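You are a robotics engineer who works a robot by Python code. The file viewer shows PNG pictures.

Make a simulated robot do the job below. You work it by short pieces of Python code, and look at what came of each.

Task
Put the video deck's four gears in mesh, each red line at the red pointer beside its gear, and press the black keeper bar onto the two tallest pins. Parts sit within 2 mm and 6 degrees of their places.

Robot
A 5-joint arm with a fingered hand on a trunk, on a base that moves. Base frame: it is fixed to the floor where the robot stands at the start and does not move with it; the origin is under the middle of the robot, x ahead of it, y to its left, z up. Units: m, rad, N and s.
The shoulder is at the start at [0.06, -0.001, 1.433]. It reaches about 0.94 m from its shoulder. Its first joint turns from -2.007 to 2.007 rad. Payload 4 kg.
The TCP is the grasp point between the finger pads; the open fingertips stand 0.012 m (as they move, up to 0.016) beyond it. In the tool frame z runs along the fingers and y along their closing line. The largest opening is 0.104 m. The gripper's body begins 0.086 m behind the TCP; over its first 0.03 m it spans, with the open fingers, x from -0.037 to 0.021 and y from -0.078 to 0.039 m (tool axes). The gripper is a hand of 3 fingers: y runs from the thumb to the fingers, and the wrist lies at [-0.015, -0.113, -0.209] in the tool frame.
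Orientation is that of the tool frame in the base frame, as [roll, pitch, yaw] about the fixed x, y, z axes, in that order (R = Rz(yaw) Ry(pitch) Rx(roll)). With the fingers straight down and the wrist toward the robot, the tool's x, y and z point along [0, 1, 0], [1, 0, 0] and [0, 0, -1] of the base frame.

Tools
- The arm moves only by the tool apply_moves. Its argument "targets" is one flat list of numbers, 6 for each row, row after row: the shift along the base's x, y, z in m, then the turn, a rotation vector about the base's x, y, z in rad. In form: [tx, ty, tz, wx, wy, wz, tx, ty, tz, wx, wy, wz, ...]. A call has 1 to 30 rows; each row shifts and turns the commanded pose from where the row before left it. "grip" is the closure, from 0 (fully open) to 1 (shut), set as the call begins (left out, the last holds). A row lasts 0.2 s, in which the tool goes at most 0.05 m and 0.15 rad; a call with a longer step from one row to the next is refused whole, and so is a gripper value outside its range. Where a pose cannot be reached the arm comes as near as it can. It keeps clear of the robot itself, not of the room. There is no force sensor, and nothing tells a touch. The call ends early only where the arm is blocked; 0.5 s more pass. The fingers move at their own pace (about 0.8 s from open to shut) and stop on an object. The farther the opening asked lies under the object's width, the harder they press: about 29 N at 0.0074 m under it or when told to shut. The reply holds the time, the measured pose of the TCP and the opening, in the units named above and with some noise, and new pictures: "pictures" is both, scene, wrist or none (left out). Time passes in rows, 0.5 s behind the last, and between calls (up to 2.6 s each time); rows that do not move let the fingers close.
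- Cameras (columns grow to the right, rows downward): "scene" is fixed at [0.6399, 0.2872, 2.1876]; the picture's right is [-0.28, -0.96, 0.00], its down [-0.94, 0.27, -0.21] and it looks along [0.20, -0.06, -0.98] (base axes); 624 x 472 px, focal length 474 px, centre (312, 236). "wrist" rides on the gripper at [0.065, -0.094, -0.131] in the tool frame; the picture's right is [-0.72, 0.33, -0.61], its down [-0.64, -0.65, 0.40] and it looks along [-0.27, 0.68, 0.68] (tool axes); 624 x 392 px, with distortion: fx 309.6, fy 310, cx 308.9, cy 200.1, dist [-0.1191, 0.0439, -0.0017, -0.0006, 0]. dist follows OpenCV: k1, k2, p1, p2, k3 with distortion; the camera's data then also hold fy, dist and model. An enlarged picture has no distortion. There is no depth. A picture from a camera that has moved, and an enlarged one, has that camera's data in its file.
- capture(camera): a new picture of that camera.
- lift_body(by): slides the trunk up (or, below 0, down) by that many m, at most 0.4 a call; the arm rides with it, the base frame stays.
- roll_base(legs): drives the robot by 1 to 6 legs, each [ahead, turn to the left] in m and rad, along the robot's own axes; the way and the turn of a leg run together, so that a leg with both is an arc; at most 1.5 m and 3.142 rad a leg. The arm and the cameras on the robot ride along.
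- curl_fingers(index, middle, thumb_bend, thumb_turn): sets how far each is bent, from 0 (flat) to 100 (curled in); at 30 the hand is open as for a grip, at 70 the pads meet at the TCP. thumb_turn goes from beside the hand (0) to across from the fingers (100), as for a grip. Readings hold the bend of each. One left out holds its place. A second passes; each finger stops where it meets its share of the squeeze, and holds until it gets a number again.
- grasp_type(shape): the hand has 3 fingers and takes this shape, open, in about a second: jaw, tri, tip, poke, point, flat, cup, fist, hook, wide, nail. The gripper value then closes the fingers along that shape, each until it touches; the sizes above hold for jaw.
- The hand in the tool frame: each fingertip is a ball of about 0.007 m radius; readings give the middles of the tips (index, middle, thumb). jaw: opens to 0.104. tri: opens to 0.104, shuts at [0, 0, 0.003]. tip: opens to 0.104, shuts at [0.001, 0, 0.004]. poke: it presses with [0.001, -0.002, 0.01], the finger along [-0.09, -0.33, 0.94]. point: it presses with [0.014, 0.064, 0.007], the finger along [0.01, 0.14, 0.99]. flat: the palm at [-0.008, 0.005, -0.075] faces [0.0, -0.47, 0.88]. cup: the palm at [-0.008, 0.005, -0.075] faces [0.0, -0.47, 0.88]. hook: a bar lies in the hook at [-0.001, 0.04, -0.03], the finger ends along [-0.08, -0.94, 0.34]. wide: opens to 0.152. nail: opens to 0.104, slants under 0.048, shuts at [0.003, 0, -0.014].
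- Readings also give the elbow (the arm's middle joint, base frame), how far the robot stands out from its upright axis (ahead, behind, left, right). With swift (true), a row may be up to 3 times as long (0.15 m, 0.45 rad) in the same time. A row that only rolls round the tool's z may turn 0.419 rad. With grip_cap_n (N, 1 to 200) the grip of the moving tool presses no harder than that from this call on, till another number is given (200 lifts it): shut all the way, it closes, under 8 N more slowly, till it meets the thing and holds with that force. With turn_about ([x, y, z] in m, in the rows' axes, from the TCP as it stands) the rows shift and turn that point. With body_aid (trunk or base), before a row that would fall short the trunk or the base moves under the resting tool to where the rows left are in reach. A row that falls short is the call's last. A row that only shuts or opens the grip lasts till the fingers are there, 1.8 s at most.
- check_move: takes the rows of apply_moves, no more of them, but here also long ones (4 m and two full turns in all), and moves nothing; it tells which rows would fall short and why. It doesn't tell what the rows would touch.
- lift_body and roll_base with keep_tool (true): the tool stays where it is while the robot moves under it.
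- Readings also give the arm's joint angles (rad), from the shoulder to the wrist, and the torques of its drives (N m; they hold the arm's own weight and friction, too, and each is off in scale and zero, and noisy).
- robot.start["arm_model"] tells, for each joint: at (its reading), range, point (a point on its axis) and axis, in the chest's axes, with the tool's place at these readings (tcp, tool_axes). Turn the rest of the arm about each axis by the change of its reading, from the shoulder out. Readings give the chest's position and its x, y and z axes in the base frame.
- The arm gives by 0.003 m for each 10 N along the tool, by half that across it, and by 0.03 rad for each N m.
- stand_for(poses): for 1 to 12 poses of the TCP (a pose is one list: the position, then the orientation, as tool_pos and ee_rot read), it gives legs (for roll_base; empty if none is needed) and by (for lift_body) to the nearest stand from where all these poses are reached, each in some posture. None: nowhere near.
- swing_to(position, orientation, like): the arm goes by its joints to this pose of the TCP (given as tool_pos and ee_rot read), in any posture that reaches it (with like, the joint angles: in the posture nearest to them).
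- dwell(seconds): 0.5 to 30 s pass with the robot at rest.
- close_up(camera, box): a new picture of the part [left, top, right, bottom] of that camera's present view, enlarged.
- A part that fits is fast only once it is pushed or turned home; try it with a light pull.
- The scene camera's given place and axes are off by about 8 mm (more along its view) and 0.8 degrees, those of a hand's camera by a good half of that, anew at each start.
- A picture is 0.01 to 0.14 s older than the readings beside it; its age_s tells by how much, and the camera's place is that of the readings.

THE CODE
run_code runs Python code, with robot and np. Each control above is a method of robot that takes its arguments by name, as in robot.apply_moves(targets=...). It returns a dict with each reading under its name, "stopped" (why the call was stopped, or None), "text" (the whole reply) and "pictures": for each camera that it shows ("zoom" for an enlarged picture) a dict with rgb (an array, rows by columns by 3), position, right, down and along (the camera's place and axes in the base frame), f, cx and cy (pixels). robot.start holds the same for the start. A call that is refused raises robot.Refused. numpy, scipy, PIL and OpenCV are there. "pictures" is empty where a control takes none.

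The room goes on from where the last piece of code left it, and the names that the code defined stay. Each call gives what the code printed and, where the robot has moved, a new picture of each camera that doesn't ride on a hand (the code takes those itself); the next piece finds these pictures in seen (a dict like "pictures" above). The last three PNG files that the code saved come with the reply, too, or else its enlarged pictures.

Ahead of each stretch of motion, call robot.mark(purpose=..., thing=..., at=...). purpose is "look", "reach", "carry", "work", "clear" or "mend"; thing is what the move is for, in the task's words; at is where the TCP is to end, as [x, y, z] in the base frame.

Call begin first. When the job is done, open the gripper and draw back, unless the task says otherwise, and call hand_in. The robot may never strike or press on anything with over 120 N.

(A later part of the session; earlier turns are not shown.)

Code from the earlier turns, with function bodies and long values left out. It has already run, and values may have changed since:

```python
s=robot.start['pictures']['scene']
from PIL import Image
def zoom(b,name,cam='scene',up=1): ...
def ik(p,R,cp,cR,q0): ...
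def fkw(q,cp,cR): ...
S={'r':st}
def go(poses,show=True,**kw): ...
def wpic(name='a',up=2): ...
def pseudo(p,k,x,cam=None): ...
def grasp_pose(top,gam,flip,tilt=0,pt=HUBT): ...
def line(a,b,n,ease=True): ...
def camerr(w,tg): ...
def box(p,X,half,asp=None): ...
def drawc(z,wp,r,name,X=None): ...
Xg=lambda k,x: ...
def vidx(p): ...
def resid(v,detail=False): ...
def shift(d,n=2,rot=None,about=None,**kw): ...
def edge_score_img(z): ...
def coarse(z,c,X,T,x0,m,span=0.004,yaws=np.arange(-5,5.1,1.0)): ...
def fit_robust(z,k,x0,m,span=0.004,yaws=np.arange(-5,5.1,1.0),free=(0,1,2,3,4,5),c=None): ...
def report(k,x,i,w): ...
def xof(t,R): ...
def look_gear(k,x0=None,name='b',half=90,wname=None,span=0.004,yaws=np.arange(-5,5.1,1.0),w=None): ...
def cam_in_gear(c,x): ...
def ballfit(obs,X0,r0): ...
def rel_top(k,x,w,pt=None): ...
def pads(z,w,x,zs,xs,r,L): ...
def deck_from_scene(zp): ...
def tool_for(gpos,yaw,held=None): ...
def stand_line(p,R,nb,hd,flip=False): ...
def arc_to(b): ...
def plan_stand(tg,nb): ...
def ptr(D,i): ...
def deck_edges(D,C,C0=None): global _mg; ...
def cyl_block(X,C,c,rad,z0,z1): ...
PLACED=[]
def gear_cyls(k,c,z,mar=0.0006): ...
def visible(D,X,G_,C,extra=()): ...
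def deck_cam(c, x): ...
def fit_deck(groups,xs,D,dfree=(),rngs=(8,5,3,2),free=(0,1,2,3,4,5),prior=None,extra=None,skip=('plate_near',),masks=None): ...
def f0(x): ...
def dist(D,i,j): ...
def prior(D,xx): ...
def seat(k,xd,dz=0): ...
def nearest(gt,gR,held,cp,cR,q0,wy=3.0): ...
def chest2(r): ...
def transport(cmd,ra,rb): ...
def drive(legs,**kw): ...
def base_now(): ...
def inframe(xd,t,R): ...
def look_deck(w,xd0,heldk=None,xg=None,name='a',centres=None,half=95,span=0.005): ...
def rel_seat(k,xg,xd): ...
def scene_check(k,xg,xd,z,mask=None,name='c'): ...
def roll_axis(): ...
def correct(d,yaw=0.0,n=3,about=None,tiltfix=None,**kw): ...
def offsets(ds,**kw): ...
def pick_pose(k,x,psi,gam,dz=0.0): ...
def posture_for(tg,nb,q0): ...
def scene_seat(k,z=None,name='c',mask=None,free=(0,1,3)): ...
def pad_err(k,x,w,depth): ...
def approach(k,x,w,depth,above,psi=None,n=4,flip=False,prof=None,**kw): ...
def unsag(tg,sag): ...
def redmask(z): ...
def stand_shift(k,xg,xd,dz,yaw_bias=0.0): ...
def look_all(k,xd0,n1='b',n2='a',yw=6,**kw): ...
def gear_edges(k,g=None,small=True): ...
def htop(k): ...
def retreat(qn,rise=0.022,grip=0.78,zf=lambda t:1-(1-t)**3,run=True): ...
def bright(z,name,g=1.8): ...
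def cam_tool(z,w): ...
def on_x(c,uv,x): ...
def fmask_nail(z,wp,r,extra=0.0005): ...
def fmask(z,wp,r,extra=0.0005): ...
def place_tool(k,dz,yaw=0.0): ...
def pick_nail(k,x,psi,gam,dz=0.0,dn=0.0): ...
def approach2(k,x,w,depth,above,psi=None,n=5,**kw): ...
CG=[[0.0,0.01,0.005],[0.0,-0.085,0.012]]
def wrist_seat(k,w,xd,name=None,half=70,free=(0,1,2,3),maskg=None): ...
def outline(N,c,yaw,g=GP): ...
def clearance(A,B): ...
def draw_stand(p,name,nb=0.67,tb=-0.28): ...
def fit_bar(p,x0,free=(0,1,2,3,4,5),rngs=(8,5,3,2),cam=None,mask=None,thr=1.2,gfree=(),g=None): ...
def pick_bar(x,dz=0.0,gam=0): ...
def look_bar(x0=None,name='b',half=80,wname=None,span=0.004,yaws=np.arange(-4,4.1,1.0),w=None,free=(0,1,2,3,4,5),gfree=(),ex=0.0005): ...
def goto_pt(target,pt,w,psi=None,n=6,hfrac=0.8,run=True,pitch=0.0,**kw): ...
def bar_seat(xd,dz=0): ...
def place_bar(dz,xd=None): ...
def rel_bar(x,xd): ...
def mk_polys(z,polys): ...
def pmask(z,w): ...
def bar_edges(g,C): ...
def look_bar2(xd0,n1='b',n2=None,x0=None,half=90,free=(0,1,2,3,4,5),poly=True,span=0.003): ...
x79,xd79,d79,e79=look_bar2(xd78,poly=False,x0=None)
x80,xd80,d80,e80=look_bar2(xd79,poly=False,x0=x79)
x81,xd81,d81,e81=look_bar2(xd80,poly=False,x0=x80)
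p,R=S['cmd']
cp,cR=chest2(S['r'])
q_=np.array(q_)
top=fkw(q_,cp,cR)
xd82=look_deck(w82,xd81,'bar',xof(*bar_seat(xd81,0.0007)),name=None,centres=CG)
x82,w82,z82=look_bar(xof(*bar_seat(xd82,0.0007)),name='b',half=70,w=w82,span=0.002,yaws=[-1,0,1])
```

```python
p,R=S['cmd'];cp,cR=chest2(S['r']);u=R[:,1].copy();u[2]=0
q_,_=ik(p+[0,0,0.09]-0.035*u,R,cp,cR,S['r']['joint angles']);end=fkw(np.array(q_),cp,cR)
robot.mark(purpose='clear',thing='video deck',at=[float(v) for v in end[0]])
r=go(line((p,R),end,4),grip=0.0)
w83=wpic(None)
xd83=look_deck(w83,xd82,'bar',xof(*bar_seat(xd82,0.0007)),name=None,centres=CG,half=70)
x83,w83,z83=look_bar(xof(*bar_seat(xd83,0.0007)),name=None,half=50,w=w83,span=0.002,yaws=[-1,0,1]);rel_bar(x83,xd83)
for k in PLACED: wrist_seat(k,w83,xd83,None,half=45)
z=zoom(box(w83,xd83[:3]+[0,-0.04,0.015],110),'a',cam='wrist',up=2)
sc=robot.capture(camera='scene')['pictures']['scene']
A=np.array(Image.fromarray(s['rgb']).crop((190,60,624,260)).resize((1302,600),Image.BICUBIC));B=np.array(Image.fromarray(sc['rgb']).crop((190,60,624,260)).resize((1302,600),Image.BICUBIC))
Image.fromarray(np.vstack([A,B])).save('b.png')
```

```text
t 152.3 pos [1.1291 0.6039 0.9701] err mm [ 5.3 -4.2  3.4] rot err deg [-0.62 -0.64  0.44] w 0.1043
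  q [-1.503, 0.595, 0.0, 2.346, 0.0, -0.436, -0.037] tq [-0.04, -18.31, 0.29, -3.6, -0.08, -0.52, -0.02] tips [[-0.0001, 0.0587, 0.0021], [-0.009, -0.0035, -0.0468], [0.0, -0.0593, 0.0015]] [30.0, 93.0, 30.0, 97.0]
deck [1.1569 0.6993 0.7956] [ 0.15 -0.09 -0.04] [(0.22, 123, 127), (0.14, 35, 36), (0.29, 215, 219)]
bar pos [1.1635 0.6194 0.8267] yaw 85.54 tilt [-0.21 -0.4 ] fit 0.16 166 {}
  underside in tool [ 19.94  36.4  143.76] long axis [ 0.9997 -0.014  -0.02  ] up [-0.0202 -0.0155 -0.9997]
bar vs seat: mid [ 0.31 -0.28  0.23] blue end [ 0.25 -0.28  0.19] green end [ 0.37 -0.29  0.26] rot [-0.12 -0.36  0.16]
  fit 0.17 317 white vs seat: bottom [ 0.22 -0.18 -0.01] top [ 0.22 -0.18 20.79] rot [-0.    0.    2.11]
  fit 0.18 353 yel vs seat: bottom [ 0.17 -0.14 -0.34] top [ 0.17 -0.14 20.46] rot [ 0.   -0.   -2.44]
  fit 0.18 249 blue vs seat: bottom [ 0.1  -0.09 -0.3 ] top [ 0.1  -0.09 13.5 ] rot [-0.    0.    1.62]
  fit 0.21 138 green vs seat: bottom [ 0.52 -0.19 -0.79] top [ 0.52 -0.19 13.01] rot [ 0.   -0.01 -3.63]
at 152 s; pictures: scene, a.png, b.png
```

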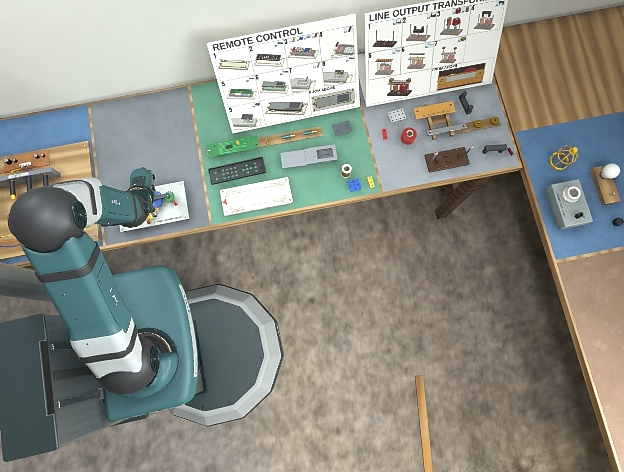

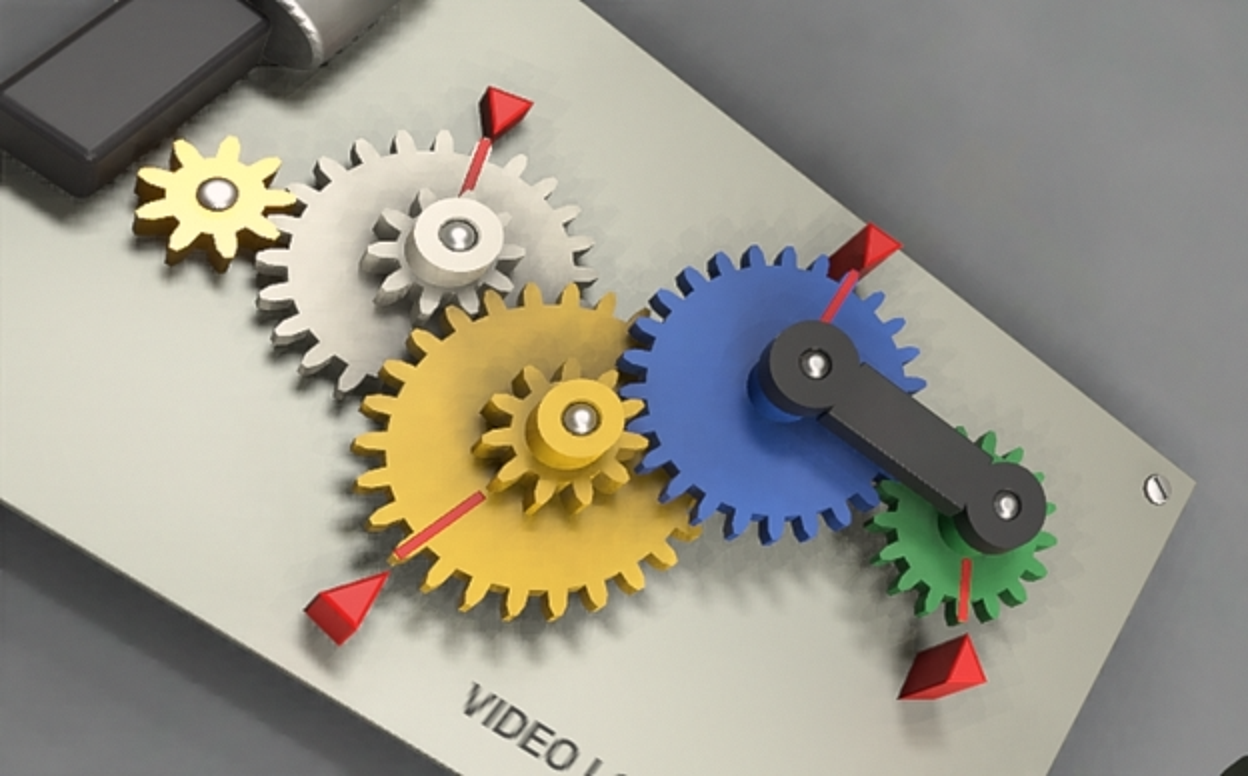

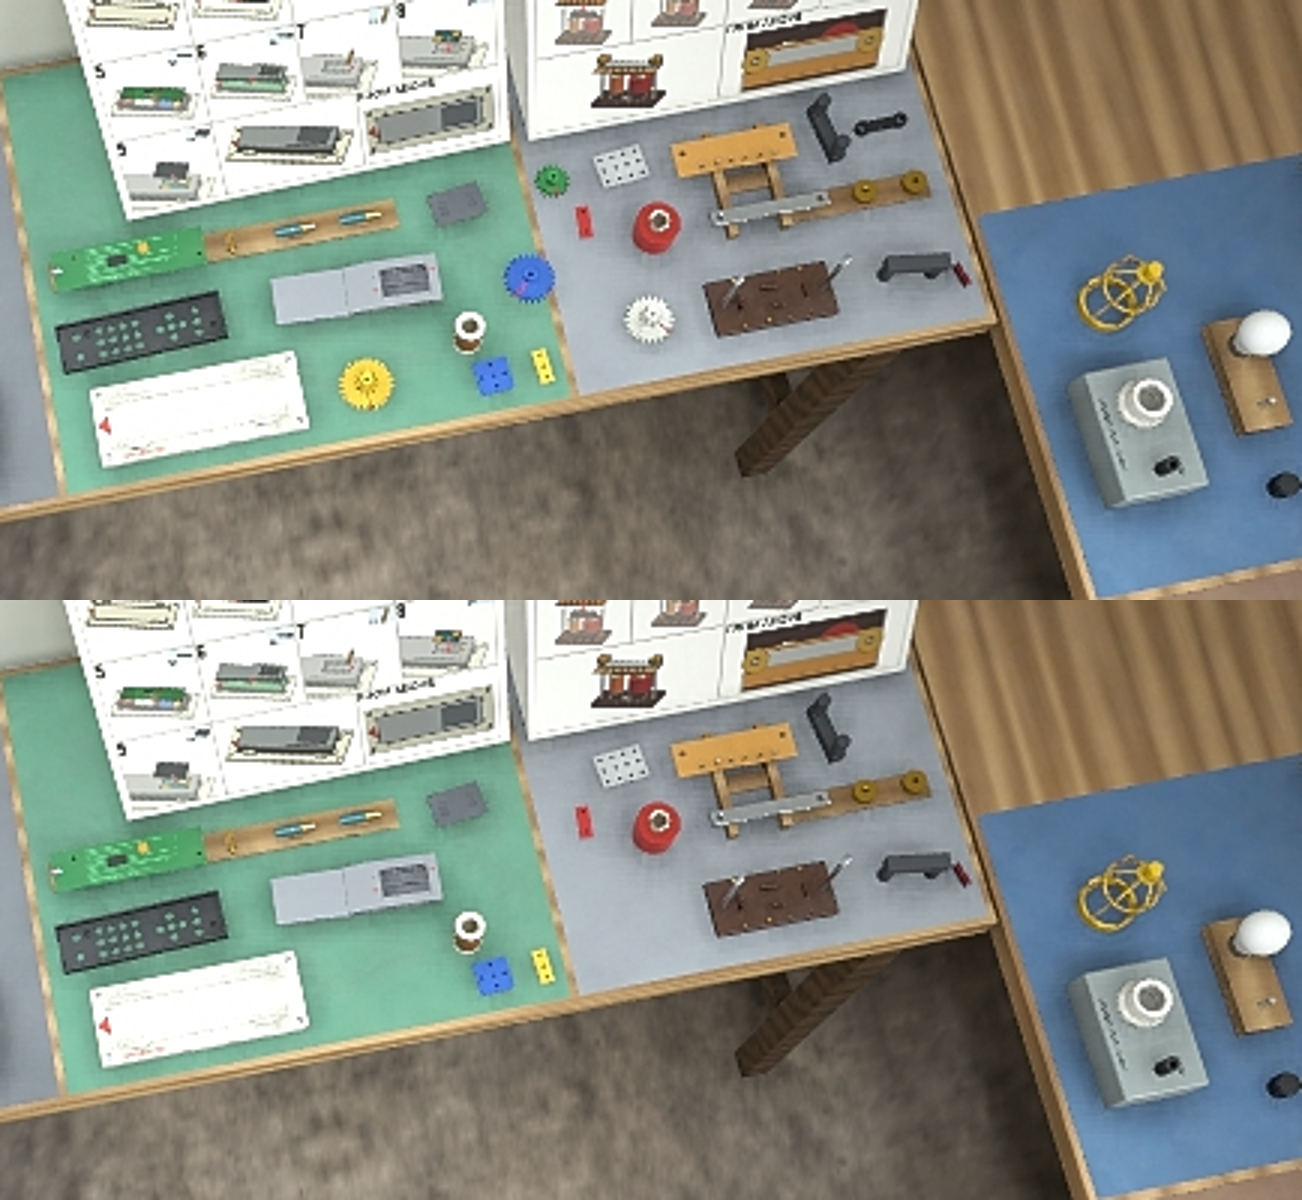

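Request:
hand_in()

```text
Handed in.
```

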